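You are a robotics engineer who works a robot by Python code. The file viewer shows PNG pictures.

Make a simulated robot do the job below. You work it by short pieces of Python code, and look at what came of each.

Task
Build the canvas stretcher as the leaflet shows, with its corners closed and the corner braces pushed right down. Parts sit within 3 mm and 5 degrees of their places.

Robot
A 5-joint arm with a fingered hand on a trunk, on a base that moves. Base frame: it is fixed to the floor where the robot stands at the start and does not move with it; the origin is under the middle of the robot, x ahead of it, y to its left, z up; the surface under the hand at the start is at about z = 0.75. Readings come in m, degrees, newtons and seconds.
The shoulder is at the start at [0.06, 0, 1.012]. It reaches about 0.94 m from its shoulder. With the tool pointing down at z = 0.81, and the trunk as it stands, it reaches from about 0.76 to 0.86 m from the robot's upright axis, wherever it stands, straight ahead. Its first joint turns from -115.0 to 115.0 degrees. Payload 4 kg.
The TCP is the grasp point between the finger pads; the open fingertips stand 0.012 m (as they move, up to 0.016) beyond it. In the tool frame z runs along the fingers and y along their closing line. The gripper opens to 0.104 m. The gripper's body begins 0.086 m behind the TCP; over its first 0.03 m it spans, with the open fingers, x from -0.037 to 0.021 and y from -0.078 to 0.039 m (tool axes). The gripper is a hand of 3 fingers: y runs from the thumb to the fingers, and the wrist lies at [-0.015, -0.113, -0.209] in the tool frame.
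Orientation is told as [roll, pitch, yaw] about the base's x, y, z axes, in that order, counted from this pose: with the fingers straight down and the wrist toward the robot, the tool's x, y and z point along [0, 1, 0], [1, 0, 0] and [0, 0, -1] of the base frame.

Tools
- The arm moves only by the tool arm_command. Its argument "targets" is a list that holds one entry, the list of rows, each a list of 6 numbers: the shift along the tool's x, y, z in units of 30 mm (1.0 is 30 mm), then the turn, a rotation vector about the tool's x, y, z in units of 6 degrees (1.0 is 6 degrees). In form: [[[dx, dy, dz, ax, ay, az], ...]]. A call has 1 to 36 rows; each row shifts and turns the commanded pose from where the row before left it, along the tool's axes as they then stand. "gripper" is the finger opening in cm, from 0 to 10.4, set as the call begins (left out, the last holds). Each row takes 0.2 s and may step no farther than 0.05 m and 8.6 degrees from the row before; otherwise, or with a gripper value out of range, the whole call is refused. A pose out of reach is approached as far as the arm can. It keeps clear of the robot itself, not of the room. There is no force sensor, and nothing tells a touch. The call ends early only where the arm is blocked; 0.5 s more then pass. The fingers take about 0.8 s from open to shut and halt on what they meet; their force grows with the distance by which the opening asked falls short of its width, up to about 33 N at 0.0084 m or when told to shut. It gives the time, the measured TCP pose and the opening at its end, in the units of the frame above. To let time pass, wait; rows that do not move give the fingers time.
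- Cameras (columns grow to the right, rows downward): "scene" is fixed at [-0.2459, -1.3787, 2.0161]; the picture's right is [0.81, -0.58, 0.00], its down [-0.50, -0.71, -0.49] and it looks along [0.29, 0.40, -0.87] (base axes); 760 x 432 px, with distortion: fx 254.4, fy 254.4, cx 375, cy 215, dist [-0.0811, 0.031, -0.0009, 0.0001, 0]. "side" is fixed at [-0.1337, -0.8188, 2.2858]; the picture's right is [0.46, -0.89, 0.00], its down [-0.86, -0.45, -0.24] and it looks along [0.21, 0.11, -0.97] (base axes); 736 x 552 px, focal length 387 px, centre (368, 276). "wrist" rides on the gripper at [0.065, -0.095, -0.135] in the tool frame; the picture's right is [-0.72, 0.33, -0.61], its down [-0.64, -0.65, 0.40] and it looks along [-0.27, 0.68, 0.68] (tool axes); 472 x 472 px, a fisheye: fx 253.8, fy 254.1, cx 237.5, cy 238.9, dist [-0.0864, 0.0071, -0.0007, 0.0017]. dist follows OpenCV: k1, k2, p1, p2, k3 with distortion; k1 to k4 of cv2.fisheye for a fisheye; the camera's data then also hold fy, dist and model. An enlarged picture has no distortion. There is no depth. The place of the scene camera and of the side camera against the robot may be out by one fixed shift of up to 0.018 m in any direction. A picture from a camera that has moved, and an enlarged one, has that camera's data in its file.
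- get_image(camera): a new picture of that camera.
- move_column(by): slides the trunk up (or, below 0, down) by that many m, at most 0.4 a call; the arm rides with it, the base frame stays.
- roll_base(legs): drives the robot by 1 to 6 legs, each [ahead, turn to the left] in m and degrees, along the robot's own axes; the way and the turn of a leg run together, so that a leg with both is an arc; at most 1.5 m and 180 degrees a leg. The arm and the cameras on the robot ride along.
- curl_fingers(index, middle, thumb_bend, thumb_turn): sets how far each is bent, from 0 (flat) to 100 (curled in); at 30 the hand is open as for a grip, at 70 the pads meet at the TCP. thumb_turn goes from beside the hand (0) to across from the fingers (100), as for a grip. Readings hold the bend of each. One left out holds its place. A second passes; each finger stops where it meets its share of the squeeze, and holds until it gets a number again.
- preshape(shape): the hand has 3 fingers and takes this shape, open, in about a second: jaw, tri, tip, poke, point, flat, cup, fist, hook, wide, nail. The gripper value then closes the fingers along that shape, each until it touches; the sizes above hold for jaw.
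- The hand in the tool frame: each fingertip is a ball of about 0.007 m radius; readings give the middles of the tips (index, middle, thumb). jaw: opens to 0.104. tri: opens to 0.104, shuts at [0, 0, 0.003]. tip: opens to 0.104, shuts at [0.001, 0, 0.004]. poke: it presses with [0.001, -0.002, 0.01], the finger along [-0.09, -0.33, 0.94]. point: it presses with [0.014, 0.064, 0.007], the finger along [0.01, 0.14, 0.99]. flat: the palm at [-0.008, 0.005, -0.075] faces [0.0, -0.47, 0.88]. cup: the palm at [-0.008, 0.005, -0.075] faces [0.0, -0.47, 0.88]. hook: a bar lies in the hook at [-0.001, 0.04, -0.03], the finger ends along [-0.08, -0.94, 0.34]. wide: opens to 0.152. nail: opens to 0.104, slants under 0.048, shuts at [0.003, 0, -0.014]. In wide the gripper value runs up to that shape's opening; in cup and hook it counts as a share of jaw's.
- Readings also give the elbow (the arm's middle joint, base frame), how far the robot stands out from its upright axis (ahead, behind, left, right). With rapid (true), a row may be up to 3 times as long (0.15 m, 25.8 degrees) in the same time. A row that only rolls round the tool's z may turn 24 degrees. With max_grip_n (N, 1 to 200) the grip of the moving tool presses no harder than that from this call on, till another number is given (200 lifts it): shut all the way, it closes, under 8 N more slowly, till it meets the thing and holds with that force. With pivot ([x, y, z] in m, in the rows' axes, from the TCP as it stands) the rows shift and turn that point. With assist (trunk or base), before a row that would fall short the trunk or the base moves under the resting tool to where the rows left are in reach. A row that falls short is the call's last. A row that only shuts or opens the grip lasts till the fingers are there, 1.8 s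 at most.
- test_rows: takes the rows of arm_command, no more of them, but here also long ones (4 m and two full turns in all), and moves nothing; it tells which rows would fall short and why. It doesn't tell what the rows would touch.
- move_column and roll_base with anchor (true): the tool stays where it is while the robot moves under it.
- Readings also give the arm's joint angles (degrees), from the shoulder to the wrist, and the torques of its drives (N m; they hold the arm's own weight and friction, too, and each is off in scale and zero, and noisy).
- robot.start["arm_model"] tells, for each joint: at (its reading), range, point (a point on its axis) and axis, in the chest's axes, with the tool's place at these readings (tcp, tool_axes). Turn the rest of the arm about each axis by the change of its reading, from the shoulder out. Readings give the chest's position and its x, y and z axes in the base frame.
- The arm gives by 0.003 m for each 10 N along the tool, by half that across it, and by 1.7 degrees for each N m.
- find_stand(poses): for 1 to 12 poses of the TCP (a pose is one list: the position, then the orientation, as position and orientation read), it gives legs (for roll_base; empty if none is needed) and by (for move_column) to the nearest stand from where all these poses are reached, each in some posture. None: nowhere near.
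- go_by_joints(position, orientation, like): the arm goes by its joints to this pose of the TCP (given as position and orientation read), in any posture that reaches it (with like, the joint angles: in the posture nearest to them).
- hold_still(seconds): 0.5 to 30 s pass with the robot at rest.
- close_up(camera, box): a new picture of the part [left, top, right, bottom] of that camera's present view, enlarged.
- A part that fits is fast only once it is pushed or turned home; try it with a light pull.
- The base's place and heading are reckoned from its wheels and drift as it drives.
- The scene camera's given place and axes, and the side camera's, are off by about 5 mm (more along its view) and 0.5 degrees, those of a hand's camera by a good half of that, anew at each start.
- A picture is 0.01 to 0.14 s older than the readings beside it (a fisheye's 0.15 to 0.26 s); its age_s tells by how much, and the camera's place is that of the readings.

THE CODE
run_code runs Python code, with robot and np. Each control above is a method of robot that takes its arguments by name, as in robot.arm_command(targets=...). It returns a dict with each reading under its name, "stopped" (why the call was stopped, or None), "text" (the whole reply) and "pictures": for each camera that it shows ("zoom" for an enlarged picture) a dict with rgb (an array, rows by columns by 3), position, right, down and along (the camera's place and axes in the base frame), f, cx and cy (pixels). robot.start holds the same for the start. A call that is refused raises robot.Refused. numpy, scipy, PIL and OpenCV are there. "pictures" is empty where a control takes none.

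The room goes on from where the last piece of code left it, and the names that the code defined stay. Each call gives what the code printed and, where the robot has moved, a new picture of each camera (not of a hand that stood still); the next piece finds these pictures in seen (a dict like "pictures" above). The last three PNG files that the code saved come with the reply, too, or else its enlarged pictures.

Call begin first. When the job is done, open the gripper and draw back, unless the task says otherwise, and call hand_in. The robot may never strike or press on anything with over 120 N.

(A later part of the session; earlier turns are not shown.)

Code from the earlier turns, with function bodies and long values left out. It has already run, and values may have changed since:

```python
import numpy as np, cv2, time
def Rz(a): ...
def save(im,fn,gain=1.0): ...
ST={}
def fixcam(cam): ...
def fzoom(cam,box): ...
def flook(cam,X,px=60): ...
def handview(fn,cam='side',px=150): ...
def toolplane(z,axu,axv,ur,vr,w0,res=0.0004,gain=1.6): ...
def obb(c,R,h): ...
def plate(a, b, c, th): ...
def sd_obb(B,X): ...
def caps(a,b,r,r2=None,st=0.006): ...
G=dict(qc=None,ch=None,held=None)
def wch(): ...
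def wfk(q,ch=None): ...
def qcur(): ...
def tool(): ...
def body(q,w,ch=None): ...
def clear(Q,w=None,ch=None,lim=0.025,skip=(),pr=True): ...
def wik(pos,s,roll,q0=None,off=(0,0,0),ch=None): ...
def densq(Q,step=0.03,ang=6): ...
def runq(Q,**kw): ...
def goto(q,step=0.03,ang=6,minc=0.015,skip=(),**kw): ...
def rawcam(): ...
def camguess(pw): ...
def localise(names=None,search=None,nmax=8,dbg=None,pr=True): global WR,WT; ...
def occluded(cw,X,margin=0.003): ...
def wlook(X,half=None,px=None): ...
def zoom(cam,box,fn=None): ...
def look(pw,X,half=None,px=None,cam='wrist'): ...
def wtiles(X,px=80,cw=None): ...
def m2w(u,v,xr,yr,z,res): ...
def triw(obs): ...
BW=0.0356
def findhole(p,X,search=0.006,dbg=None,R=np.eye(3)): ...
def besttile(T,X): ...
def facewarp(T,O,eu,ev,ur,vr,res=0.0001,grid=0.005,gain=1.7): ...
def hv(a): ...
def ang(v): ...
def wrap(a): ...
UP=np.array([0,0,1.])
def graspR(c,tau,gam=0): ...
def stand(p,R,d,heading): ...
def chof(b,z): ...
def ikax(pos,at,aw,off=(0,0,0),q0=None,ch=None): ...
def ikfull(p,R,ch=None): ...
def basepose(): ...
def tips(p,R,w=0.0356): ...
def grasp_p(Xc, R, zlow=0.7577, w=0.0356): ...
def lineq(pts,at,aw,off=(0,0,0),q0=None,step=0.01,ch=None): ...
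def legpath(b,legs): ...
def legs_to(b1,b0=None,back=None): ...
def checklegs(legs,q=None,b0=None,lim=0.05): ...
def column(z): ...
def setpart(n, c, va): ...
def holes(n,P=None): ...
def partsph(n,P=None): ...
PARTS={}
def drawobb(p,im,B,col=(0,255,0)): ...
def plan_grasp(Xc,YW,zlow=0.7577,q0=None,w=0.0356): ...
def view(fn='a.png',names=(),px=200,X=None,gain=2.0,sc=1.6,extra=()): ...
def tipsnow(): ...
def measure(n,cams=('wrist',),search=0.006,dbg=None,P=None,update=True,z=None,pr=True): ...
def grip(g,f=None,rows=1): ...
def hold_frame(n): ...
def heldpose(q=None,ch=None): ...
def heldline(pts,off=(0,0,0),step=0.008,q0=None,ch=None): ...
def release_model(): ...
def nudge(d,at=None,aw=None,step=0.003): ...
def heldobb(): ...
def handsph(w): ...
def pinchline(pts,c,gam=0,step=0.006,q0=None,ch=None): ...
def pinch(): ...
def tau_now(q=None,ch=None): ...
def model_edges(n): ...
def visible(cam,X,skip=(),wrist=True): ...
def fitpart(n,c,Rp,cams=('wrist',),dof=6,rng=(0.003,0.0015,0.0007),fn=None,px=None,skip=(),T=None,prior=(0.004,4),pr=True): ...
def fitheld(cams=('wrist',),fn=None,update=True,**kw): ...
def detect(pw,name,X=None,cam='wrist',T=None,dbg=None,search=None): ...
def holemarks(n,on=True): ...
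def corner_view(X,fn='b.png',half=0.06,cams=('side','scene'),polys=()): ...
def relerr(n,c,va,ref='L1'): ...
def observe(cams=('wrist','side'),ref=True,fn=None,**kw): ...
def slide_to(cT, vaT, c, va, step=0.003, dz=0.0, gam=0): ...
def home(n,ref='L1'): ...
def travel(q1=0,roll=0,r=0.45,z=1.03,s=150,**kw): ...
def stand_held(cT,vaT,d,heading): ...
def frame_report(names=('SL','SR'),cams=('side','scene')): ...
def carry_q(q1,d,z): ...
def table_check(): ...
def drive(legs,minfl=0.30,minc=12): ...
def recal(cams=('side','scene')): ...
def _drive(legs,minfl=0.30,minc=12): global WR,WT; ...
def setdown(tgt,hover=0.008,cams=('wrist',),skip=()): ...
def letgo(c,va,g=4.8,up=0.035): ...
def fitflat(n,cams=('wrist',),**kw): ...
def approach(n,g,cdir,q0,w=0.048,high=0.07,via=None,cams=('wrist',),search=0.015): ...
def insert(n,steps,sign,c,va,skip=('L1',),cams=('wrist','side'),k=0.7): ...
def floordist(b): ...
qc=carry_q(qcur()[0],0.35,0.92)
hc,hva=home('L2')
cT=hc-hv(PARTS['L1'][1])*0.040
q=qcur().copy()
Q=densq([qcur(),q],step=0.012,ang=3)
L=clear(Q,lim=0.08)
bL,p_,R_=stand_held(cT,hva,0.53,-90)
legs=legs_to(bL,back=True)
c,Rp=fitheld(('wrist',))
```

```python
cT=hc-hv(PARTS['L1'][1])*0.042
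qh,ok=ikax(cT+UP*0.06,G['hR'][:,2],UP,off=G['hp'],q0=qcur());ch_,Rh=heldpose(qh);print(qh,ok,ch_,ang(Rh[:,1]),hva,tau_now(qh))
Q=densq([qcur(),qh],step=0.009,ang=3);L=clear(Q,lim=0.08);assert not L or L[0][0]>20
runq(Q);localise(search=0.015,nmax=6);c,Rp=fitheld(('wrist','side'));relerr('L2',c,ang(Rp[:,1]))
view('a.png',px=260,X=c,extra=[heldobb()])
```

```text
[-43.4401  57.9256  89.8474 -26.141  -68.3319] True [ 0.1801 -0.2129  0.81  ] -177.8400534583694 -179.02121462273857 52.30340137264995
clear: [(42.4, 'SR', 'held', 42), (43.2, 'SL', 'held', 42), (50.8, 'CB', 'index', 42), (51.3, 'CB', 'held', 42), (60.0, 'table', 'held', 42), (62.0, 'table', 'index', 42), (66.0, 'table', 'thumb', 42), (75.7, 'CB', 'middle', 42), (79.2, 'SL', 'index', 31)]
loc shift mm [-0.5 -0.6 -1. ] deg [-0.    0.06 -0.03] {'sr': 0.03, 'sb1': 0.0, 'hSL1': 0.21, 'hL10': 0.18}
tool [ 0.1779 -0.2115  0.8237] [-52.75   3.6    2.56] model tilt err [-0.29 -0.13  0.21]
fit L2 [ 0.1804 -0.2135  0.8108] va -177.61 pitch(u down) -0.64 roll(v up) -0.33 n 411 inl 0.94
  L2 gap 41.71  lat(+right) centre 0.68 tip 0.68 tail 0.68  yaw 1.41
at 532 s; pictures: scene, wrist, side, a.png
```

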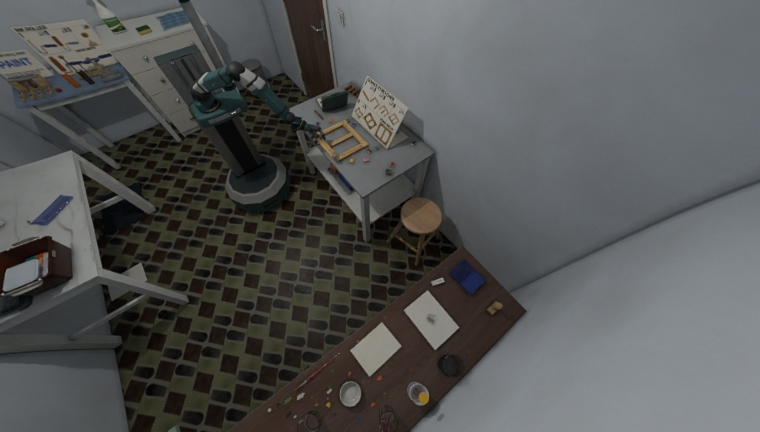

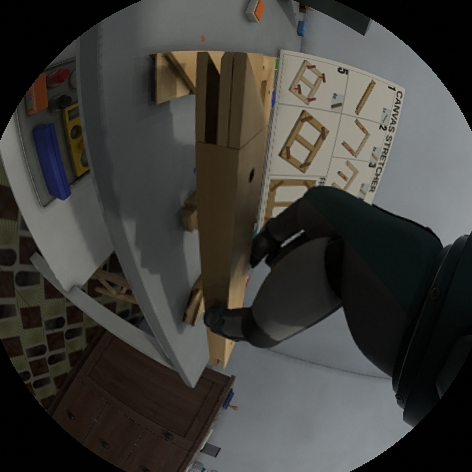

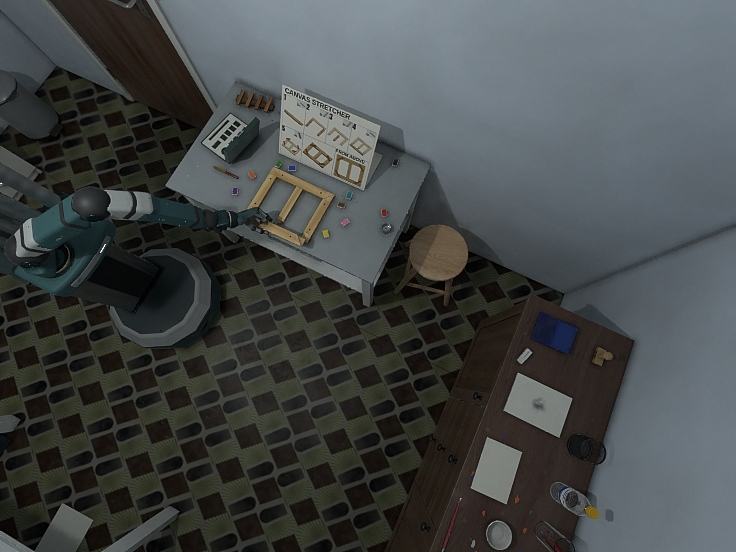

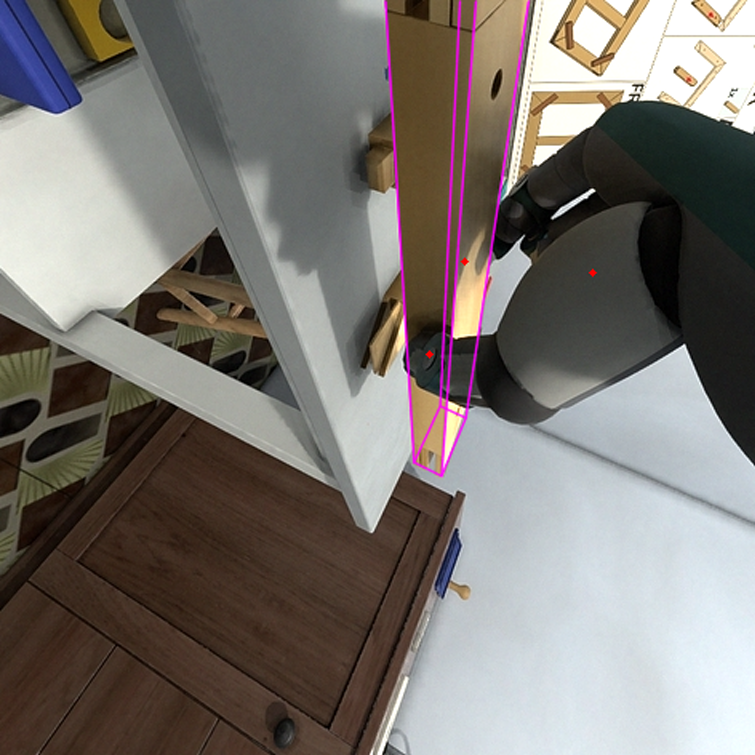

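```python
cT=hc-hv(PARTS['L1'][1])*0.043
e=c-(cT+UP*0.06)
Q=heldline([cT+UP*0.024],step=0.006);clear(Q);runq(Q)
try: localise(nmax=5)
except Exception as ex: print(ex)
c,Rp=fitheld(('wrist','side'));relerr('L2',c,ang(Rp[:,1]))
cs,Rs,T=fitpart('L2',c,Rp,('side','scene'),dof=6)
ims=[]
for cam in ('side','scene'):
    p=flook(cam,c,130 if cam=='side' else 90);im=np.clip(p['rgb']*1.5,0,255).astype(np.uint8);drawobb(p,im,heldobb(),(255,0,255));ims.append(im)
save(ims[0],'a.png');save(ims[1],'b.png')
```

```text
clear: [(6.5, 'SR', 'held', 7), (12.5, 'SL', 'held', 7), (23.3, 'CB', 'index', 7), (24.0, 'table', 'held', 7)]
loc shift mm [ 1.8  0.7 -1.4] deg [-0.22 -0.05 -0.16] {'hSL0': 0.06, 'sr': 0.1, 'hSL1': 0.24, 'hL10': 0.2}
tool [ 0.178  -0.2097  0.7856] [-53.33   3.94   2.74] model tilt err [0.06 0.01 0.11]
fit L2 [ 0.1796 -0.2124  0.7731] va -177.53 pitch(u down) -0.17 roll(v up) 0.35 n 413 inl 0.96
  L2 gap 42.51  lat(+right) centre -0.45 tip -0.45 tail -0.45  yaw 1.49
fit L2 [ 0.1798 -0.2115  0.7715] va -177.29 pitch(u down) -0.70 roll(v up) -0.54 n 350 inl 1.00
at 534 s; pictures: scene, wrist, side, a.png, b.png
```

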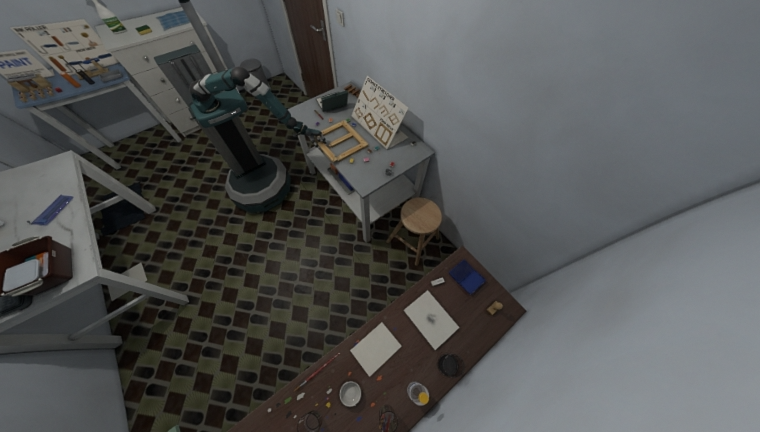

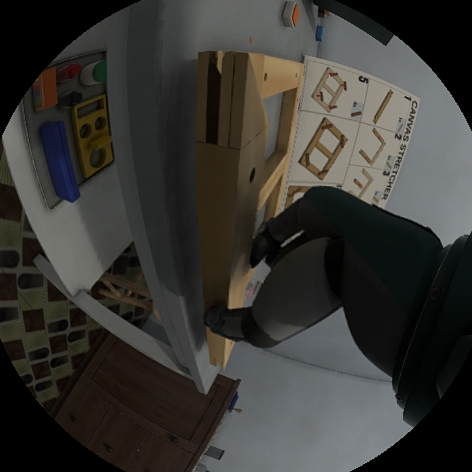

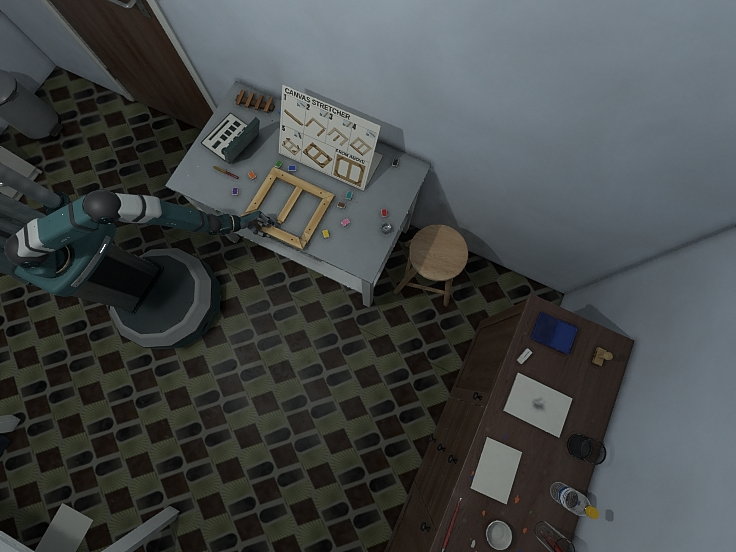

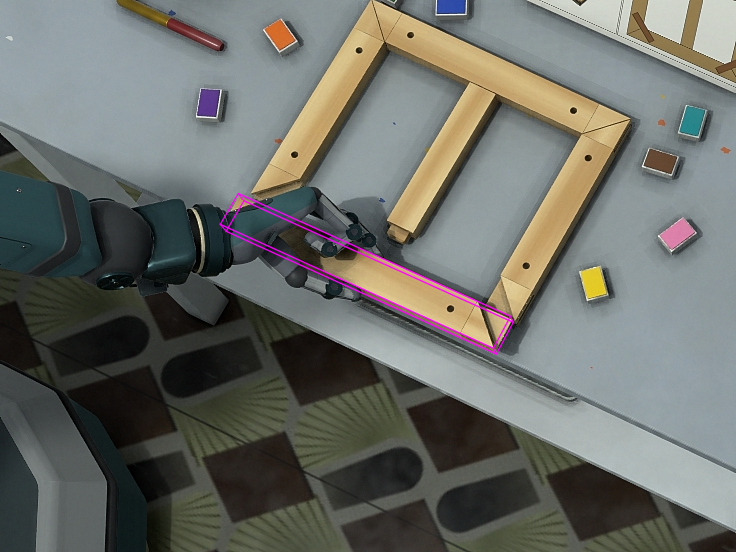

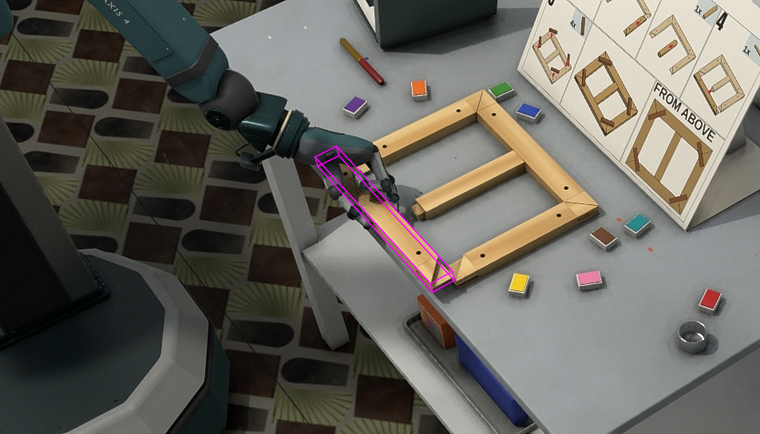

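```python
c,Rp=heldpose();print(c)
G['hR']=tool()[1].T@Rz(ang(Rp[:,1])-90)
cT=hc-hv(PARTS['L1'][1])*0.045
Q=heldline([cT+UP*0.02,cT+UP*0.006],step=0.003);clear(Q);runq(Q)
c,Rp=fitheld(('side','scene'));relerr('L2',c,ang(Rp[:,1]))
def twoviews(X,boxes=(),px=(130,90),fn=('a.png','b.png')):
    for cam,k,f in zip(('side','scene'),px,fn):
        p=flook(cam,X,k);im=np.clip(p['rgb']*1.5,0,255).astype(np.uint8)
        for B in boxes: drawobb(p,im,B,(255,0,255))
        save(im,f)
twoviews(c,[heldobb()],px=(110,80))
```

```text
[ 0.1796 -0.2124  0.7731]
clear: [(4.7, 'SR', 'held', 7), (5.6, 'table', 'held', 7), (7.6, 'table', 'index', 7), (10.9, 'SL', 'held', 0), (13.3, 'CB', 'index', 7), (17.3, 'table', 'thumb', 7)]
fit L2 [ 0.1772 -0.2128  0.7702] va -177.48 pitch(u down) -0.29 roll(v up) 4.12 n 281 inl 0.99
  L2 gap 44.93  lat(+right) centre -0.15 tip -0.15 tail -0.15  yaw 1.56
at 536 s; pictures: scene, wrist, side, a.png, b.png
```

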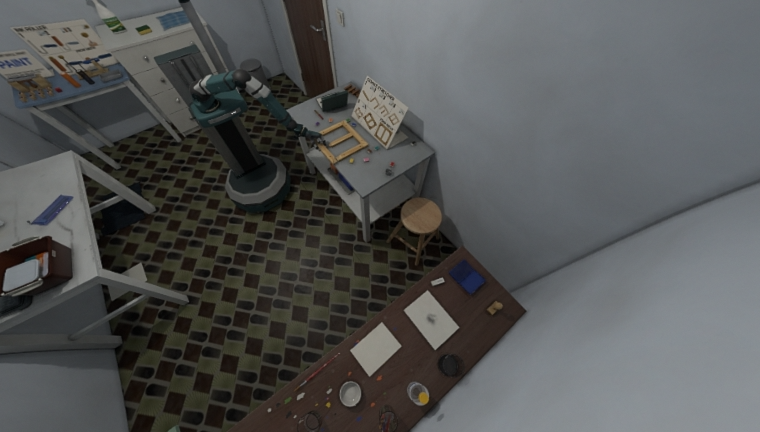

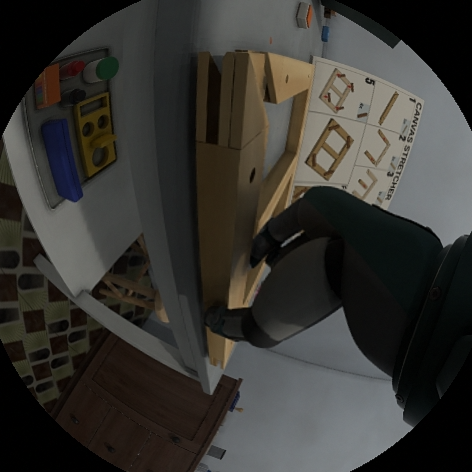

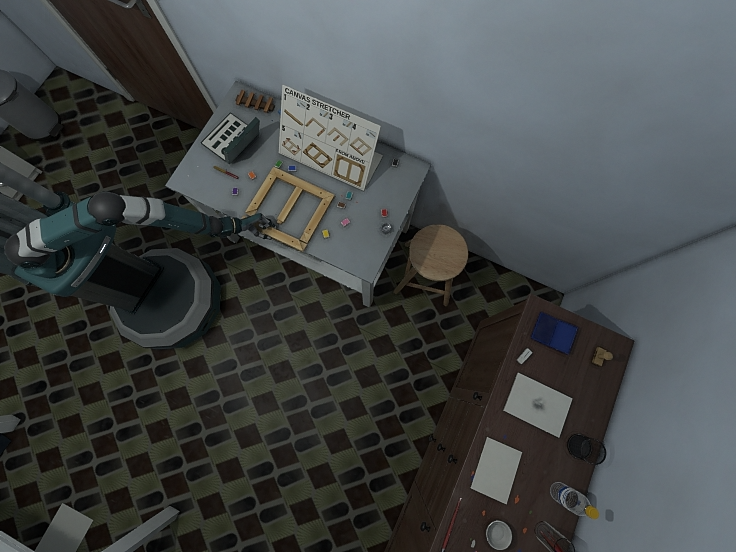

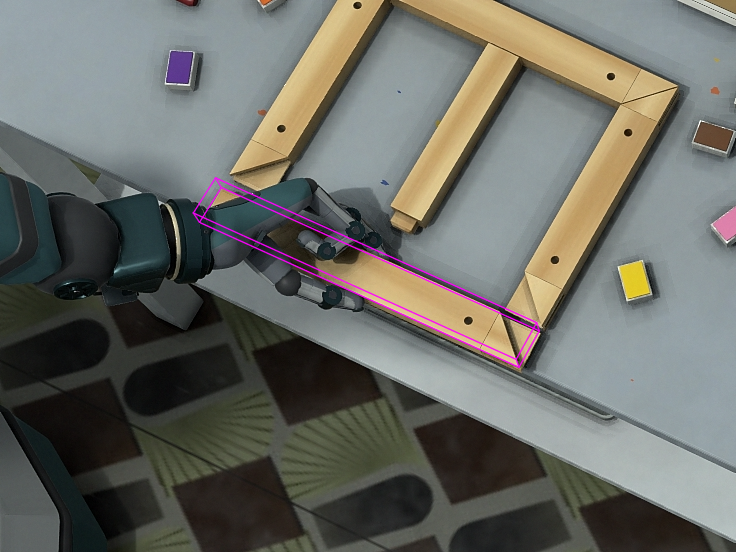

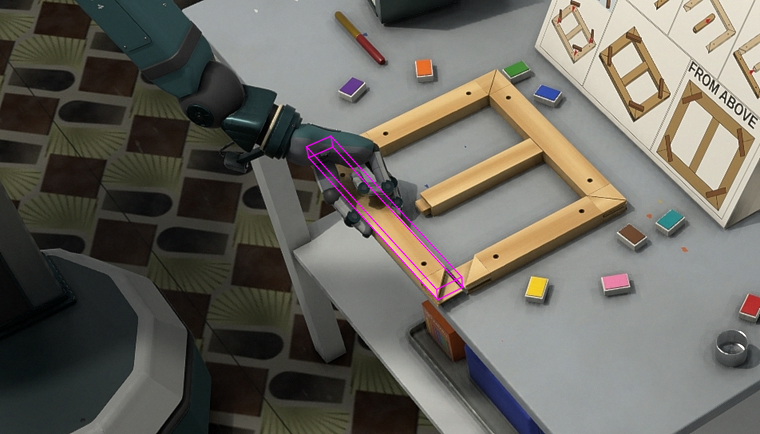

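```python
localise(nmax=5)
c,Rp=fitheld(('wrist',));c,Rp=fitheld(('wrist','side'));relerr('L2',c,ang(Rp[:,1]))
cs,Rs,T=fitpart('L2',c,Rp,('side','scene'),dof=6);print(G['hp'],pinch(),ST['gripper_width'])
twoviews(c,[heldobb()],px=(110,80))
```

```text
loc shift mm [-1.5 -0.3 -0.2] deg [0.01 0.   0.05] {'hSL0': 0.17, 'sr': 0.26, 'sb2': 0.09, 'sy': 0.13, 'hSL1': 0.31}
tool [ 0.1739 -0.2108  0.7697] [-53.65   3.73   2.55] model tilt err [-0.24 -0.22  0.06]
fit L2 [ 0.1781 -0.2164  0.7538] va -177.20 pitch(u down) -0.19 roll(v up) 6.12 n 169 inl 0.96
fit L2 [ 0.1767 -0.2201  0.7568] va -177.36 pitch(u down) -0.11 roll(v up) -0.09 n 395 inl 0.96
  L2 gap 45.50  lat(+right) centre 7.21 tip 7.21 tail 7.21  yaw 1.66
fit L2 [ 0.1777 -0.2188  0.7543] va -177.28 pitch(u down) -1.40 roll(v up) -0.78 n 348 inl 1.00
[0.0046 0.0032 0.0151] [ 0.1739 -0.2132  0.7676] 0.0316
at 536 s; pictures: scene, wrist, side, a.png, b.png
```

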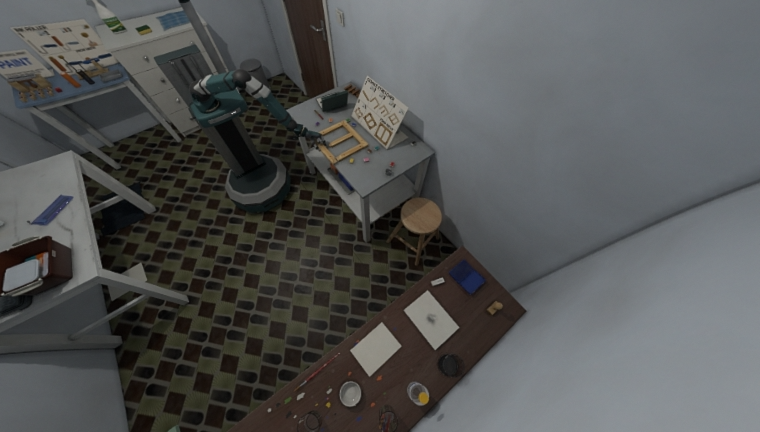

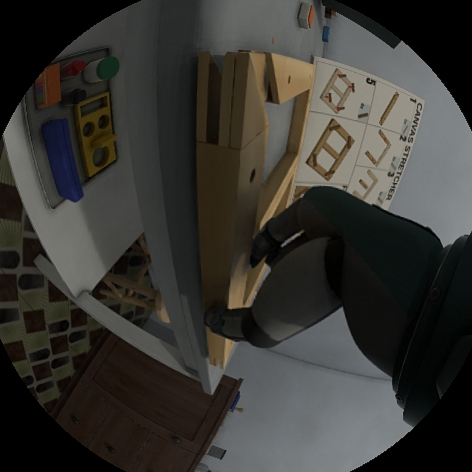

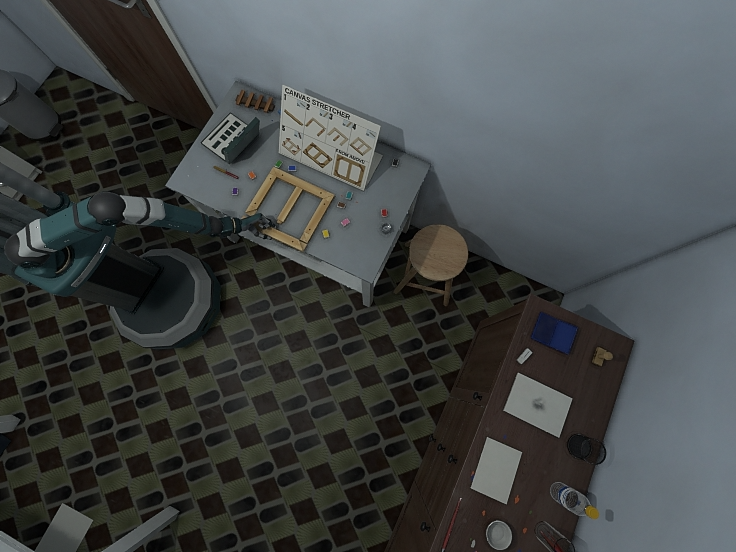

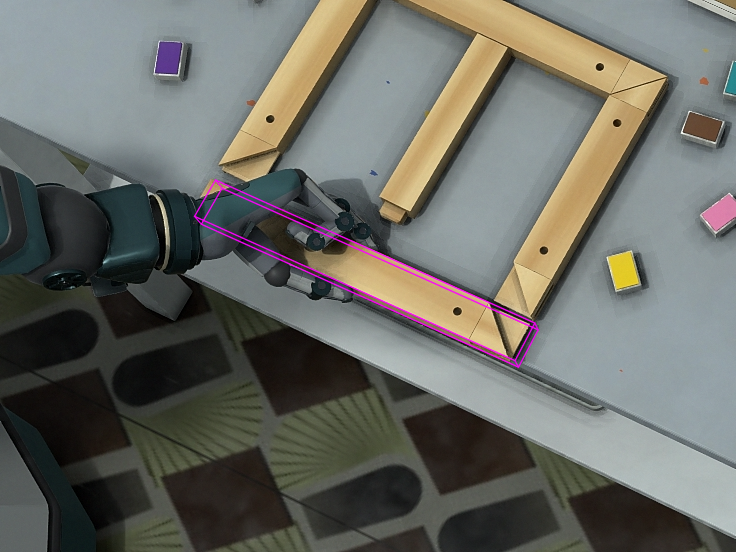

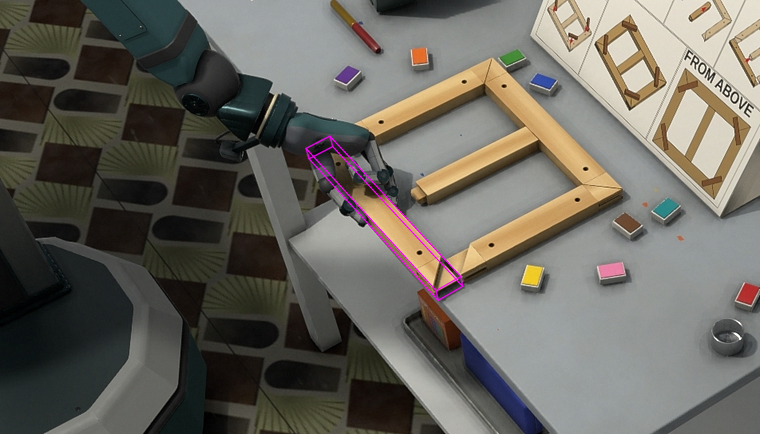

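```python
G['hp']=np.array([0.0086,0.0018,0.0097])
c,Rp=fitheld(('wrist',));c,Rp=fitheld(('wrist','side'));relerr('L2',c,ang(Rp[:,1]))
cs,Rs,T=fitpart('L2',c,Rp,('side','scene'),dof=6);print(G['hp'],pinch(),ST['gripper_width'])
twoviews(c,[heldobb()],px=(110,80))
```

```text
fit L2 [ 0.1758 -0.2127  0.7571] va -177.58 pitch(u down) 0.02 roll(v up) -0.01 n 237 inl 0.97
fit L2 [ 0.1766 -0.2133  0.7568] va -177.46 pitch(u down) -0.04 roll(v up) -0.23 n 407 inl 0.94
  L2 gap 45.55  lat(+right) centre 0.42 tip 0.42 tail 0.42  yaw 1.56
fit L2 [ 0.1771 -0.2128  0.7553] va -177.53 pitch(u down) -0.24 roll(v up) -0.72 n 352 inl 1.00
[0.0087 0.0034 0.0097] [ 0.1739 -0.2132  0.7676] 0.0316
at 536 s; pictures: a.png, b.png
```

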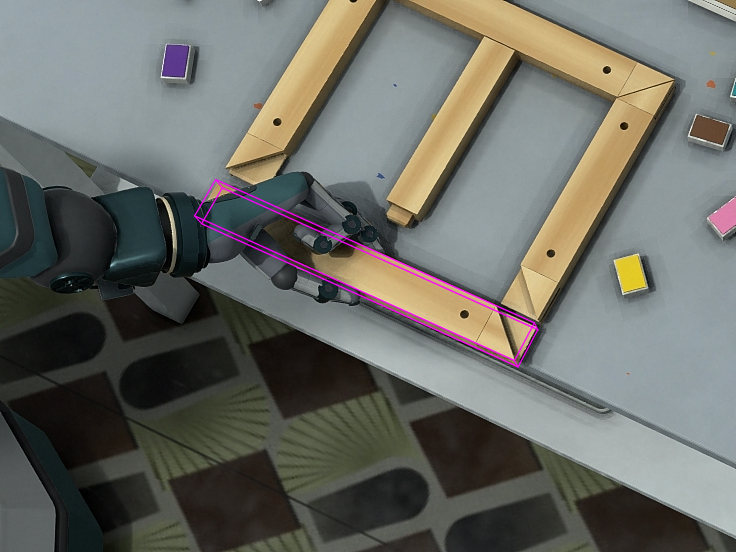

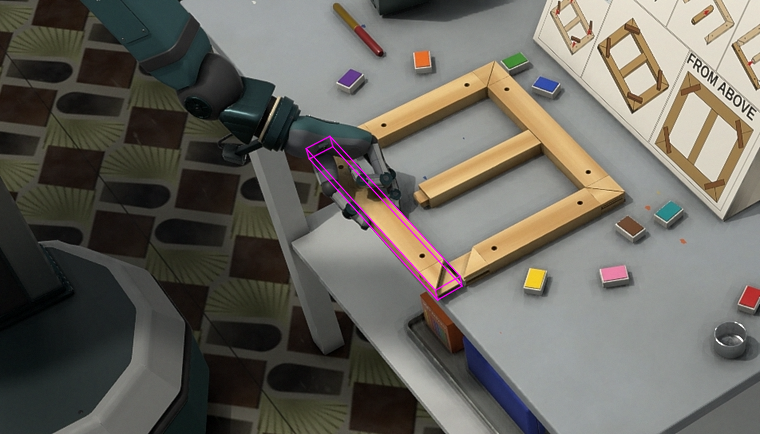

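```python
def obsF(n,c,va,dof=6,cams=('side','scene'),skip=(),pr=True):
    Rp=Rz(va-90)
    c,Rp,T=fitpart(n,c,Rp,cams,dof=dof,skip=skip,pr=pr)
    return c,ang(Rp[:,1])
c,va=cs.copy(),ang(Rs[:,1])
runq(pinchline([pinch()+UP*-0.0055],ang(tool()[1][:,1]),step=0.002))
c,va=obsF('L2',np.r_[c[:2],0.75],va);relerr('L2',c,va)
print(pinch(),tipsnow())
twoviews(c,[],px=(110,80))
```

```text
fit L2 [ 0.1775 -0.2121  0.7488] va -177.13 pitch(u down) -0.37 roll(v up) -3.93 n 350 inl 1.00
  L2 gap 44.63  lat(+right) centre -0.85 tip -0.85 tail -0.85  yaw 1.87
[ 0.1739 -0.2132  0.7621] [[ 0.1945 -0.2112  0.765 ]
 [ 0.1721 -0.168   0.8105]
 [ 0.1524 -0.2126  0.7697]]
at 537 s; pictures: scene, wrist, side, a.png, b.png
```

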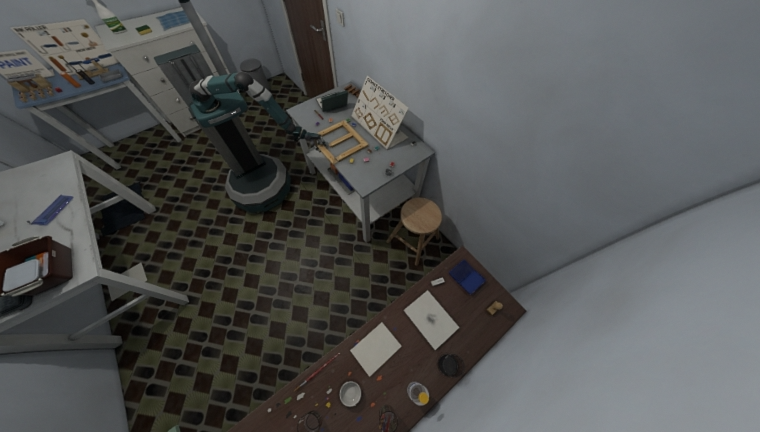

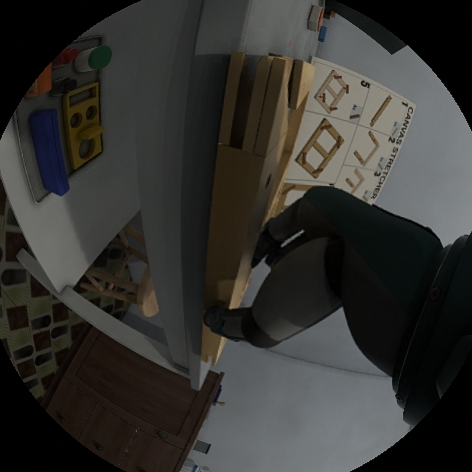

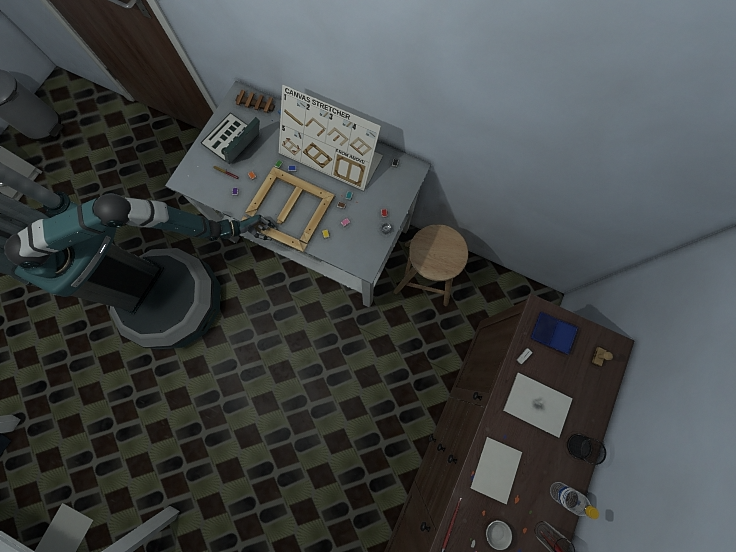

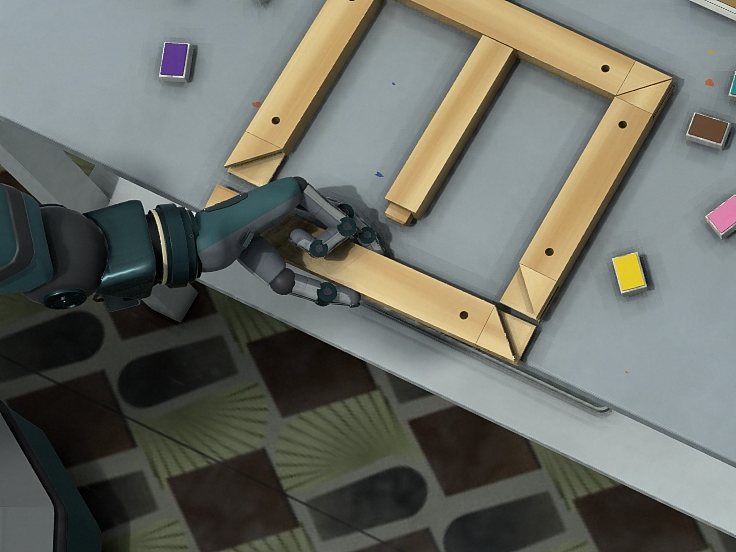

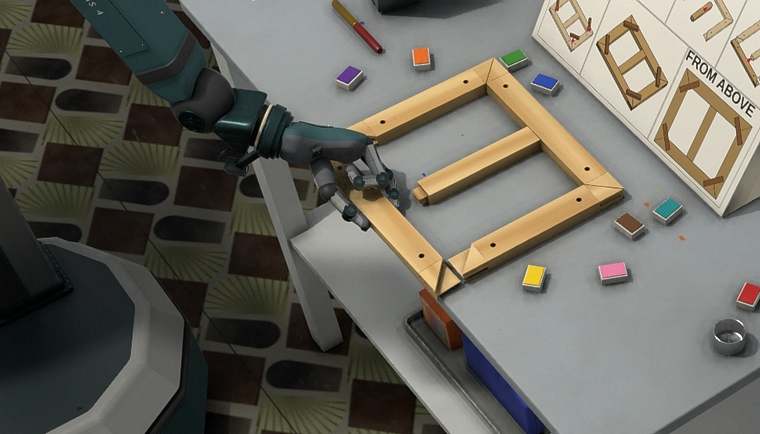

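```python
cd=ang(tool()[1][:,1])
for gm in (3.7,-3.7):
    Qx=pinchline([pinch()+UP*-0.0005],cd,gm,step=0.002);print(gm,wfk(Qx[-1])[1][2,1],Qx[-1],tau_now(Qx[-1]))
print(qcur(),tau_now(qcur()),tool()[1][2,1])
save(np.zeros((8,8,3),np.uint8),'a.png')
```

```text
3.7 -0.06453230824547632 [-43.2795  66.2899  86.187  -31.7924 -69.2909] 53.54790761404955
-3.7 0.06453230824847624 [-43.2793  70.0304  88.1341 -48.617  -69.2875] 61.81479262202402
[-43.2907  67.9427  87.7012 -40.8261 -69.5813] 58.2733428641636 -4.411534724753864e-12
at 537 s; pictures: a.png
```

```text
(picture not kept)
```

```python
Qx=pinchline([pinch()+UP*-0.0007],cd,3.7,step=0.002)
runq(densq([qcur(),Qx[-1]],step=0.004,ang=1.5))
def obsL2(c,va,wr=True):
    c,va=obsF('L2',np.r_[c[:2],0.75],va,dof=3)
    relerr('L2',c,va)
    if wr:
        localise(nmax=5,pr=False)
        cw,Rw,T=fitpart('L2',c,Rz(va-90),('wrist',),dof=6)
    return c,va
c,va=obsL2(c,va);print(tipsnow(),ST['gripper_width'])
twoviews(c,[],px=(110,80))
```

```text
fit L2 [ 0.176  -0.2139  0.75  ] va -177.03 pitch(u down) 0.00 roll(v up) 0.00 n 353 inl 1.00
  L2 gap 46.08  lat(+right) centre 0.97 tip 0.97 tail 0.97  yaw 1.99
fit L2 [ 0.1759 -0.2125  0.7503] va -177.13 pitch(u down) -0.12 roll(v up) -0.03 n 236 inl 0.96
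[[ 0.1944 -0.211   0.7582]
 [ 0.1719 -0.1677  0.8035]
 [ 0.1527 -0.2132  0.763 ]] 0.0316
at 539 s; pictures: scene, wrist, side, a.png, b.png
```

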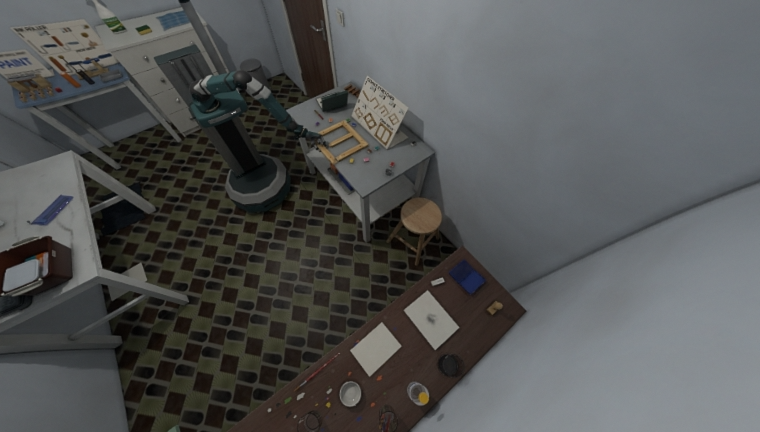

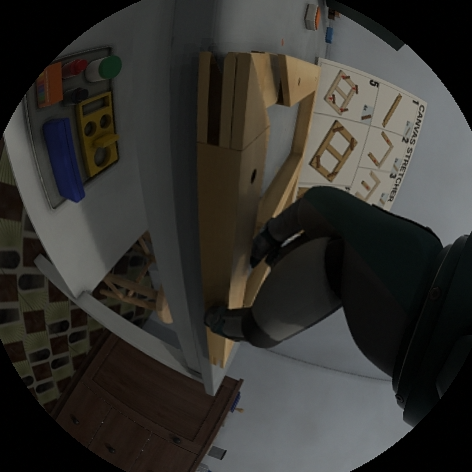

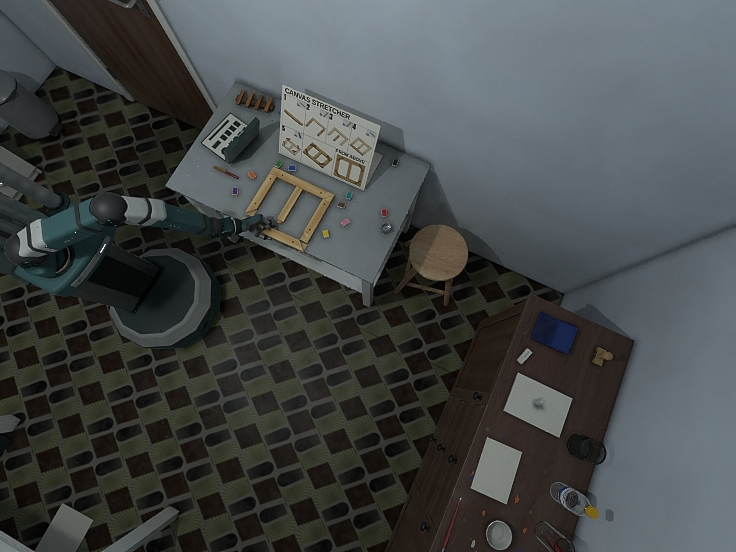

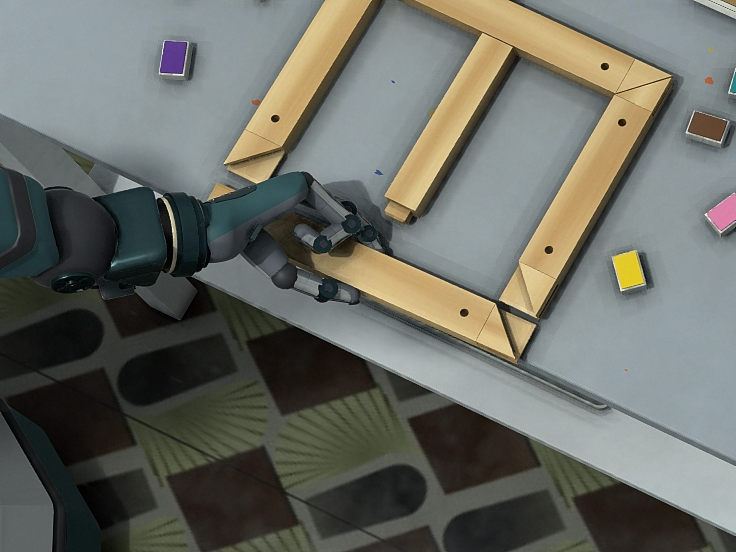

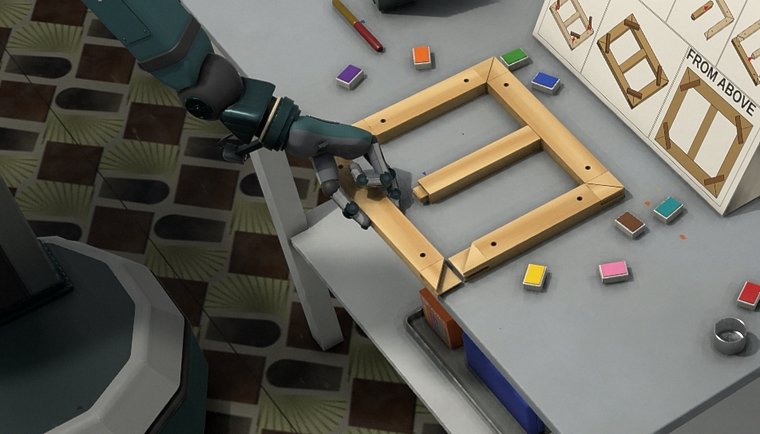

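```python
def obsL2(c,va,wr=False):
    c,va=obsF('L2',np.r_[c[:2],0.75],va,dof=3,pr=False,skip=())
    o=measure('L2',cams=('side','scene'),P=(c,va),update=False,search=0.004,pr=False)
    H=holes('L2',(c,va));u=hv(va-90)
    d=[(x-h)@u for x,h in zip(o,H) if x is not None];print('  hole resid',[None if x is None else np.round(1000*(x-h)[:2],2) for x,h in zip(o,H)])
    if d: c=c+u*np.mean(d)
    relerr('L2',c,va)
    if wr:
        localise(nmax=5,pr=False);cw,Rw,T=fitpart('L2',c,Rz(va-90),('wrist',),dof=6)
    return c,va
c,va=obsL2(c,va)
hc,hva=home('L2');v1=hv(PARTS['L1'][1]);u1=hv(PARTS['L1'][1]-90)
grip(0,8)
slide_to(hc-v1*0.041-u1*0.0014,hva,c,va,step=0.002,gam=3.7)
c,va=obsL2(hc-v1*0.041-u1*0.0014,hva+0.3,True)
twoviews(c,[],px=(110,80))
```

```text
hole resid [array([0.09, 0.25]), array([0.03, 0.38])]
  L2 gap 45.62  lat(+right) centre 0.58 tip 0.58 tail 0.58  yaw 1.87
grip 0.0307 [[0.0003, 0.0197, 0.0031], [-0.0074, -0.0026, -0.0586], [0.0014, -0.0218, 0.003]] [60.0, 100.0, 58.0, 100.0]
  hole resid [array([0.15, 0.53]), array([-0.22,  1.88])]
  L2 gap 42.18  lat(+right) centre -1.76 tip -1.76 tail -1.76  yaw -0.18
fit L2 [ 0.1793 -0.2112  0.7512] va -179.28 pitch(u down) -0.31 roll(v up) -0.45 n 253 inl 0.94
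at 541 s; pictures: scene, wrist, side, a.png, b.png
```

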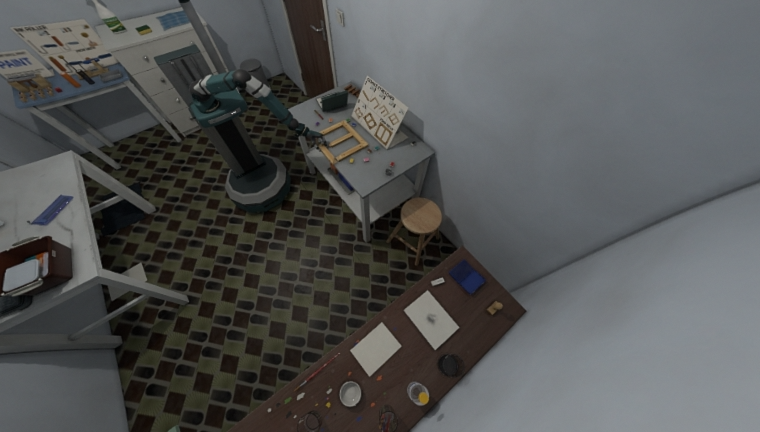

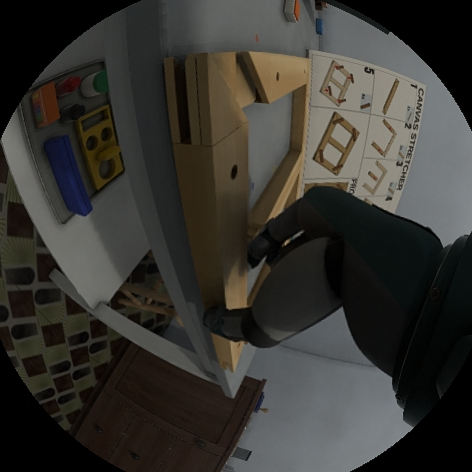

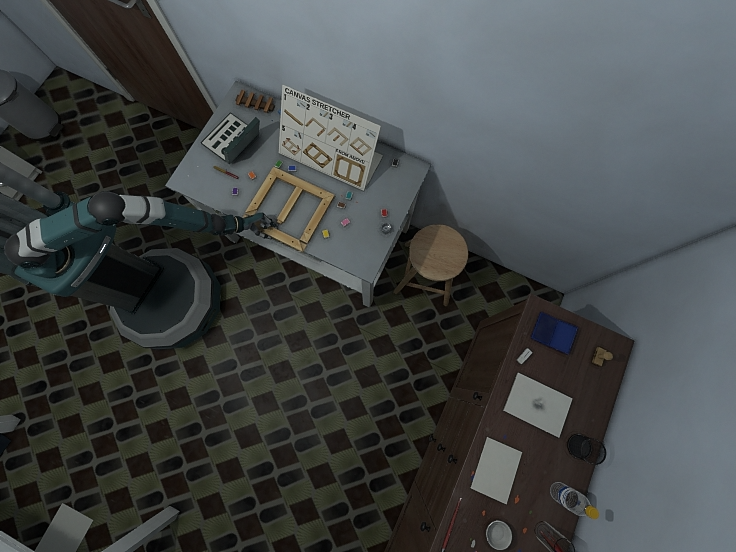

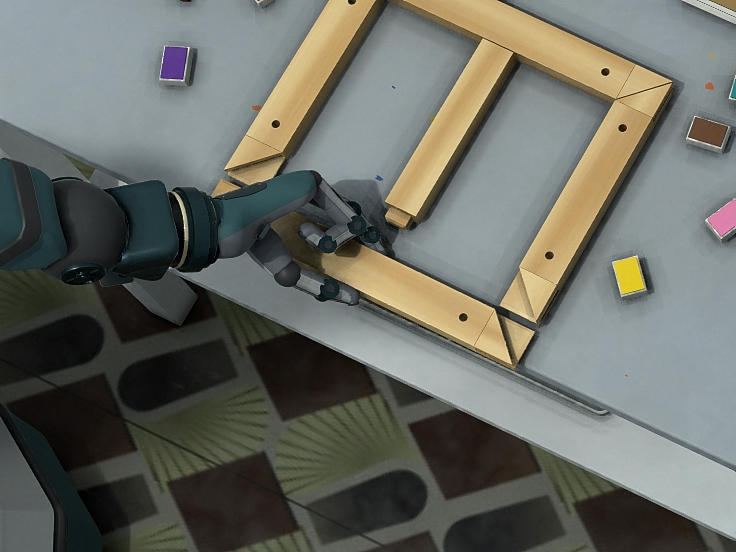

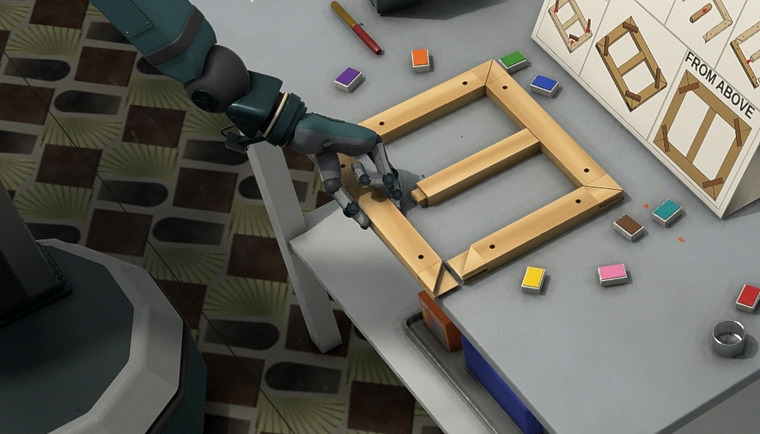

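```python
slide_to(hc-v1*0.0385-u1*0.0007,va+0.7*wrap(hva-va),c,va,step=0.0015,gam=3.7)
c,va=obsL2(hc-v1*0.039-u1*0.0007,hva,True)
print(tipsnow())
twoviews(c,[],px=(110,80))
```

```text
hole resid [array([0.19, 0.45]), array([ 0.03, -0.05])]
  L2 gap 38.19  lat(+right) centre 0.76 tip 0.76 tail 0.76  yaw -0.11
fit L2 [ 0.1834 -0.2126  0.7503] va -179.35 pitch(u down) 0.11 roll(v up) -0.17 n 255 inl 0.95
[[ 0.2015 -0.2121  0.7593]
 [ 0.1818 -0.1715  0.8075]
 [ 0.1595 -0.2131  0.7632]]
at 543 s; pictures: scene, wrist, side, a.png, b.png
```

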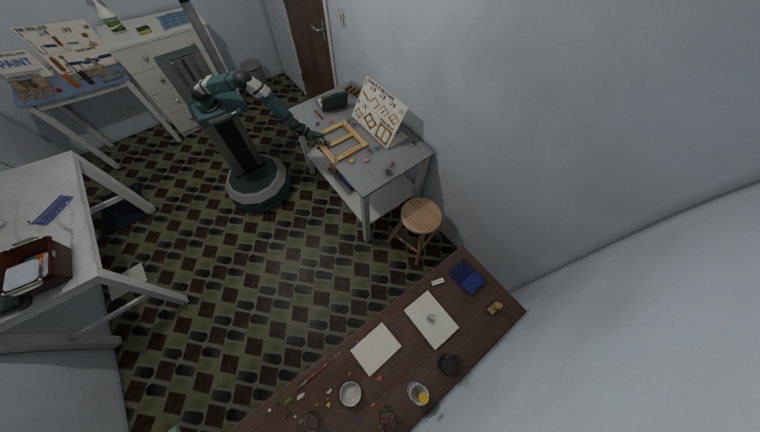

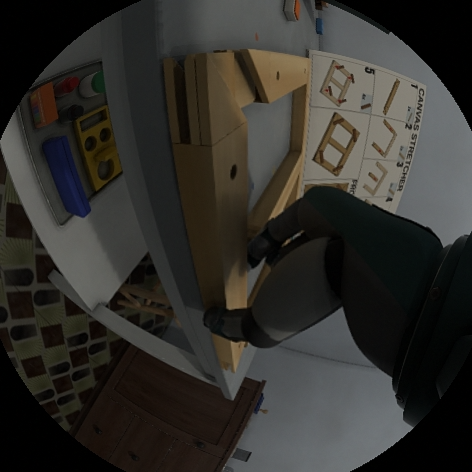

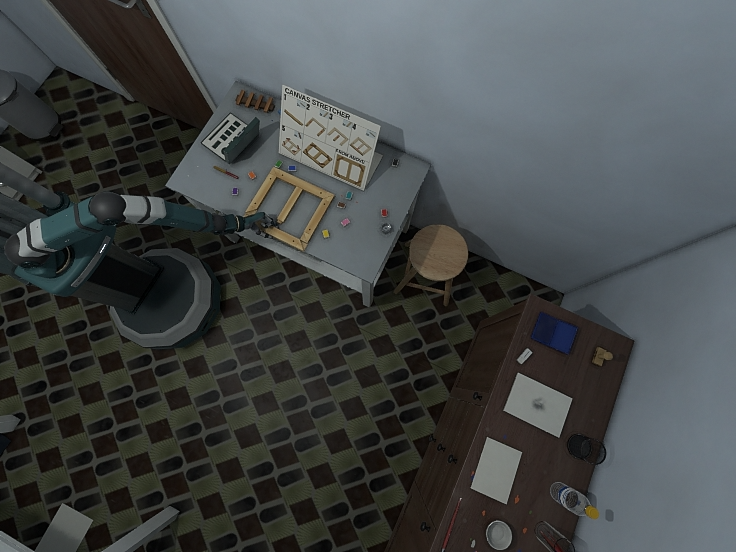

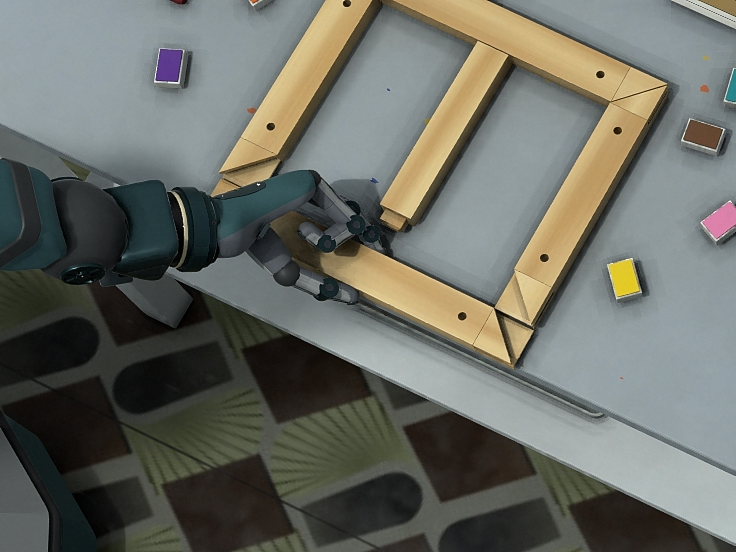

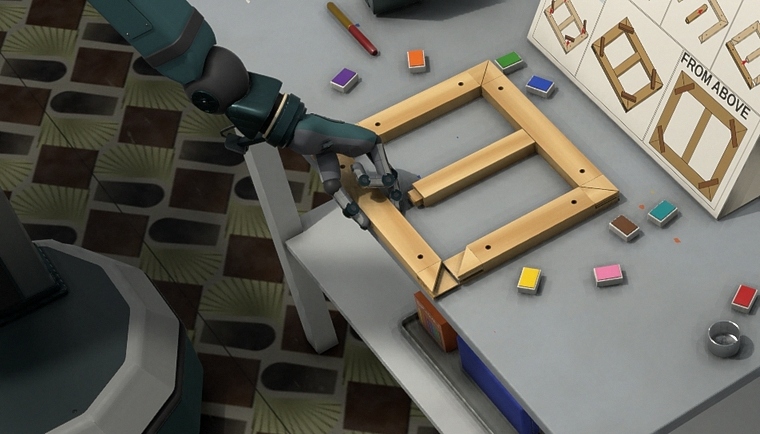

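```python
slide_to(c-u1*0.001,va,c,va,step=0.001,gam=3.7,dz=-0.0003)
c,va=obsL2(c-u1*0.001,va,True)
grip(4.6);G['held']=None;setpart('L2',c,va)
localise(nmax=5,pr=False);print(tipsnow())
c,va=obsL2(c,va);setpart('L2',c,va)
T_=tipsnow();print('index to face',1000*((T_[0]-c)@v1-BW/2-0.007),'thumb',1000*(-(T_[2]-c)@v1-BW/2-0.007))
twoviews(c,[],px=(60,45))
```

```text
hole resid [array([-0.1 ,  0.36]), array([0.3 , 0.31])]
  L2 gap 37.79  lat(+right) centre -1.01 tip -1.01 tail -1.01  yaw 0.31
fit L2 [ 0.1837 -0.2107  0.7502] va -178.96 pitch(u down) 0.08 roll(v up) -0.15 n 254 inl 0.93
grip 0.047 [[-0.0002, 0.0307, 0.0042], [-0.0094, -0.0041, -0.0476], [-0.0006, -0.031, 0.0034]] [52.0, 93.0, 52.0, 100.0]
[[ 0.213  -0.2109  0.758 ]
 [ 0.1805 -0.1789  0.8015]
 [ 0.1515 -0.2115  0.7628]]
  hole resid [array([0.13, 0.3 ]), array([-0.04,  0.02])]
  L2 gap 37.82  lat(+right) centre -1.18 tip -1.18 tail -1.18  yaw 0.30
index to face 3.958157395023874 thumb 7.958326494799381
at 546 s; pictures: scene, wrist, side, a.png, b.png
```

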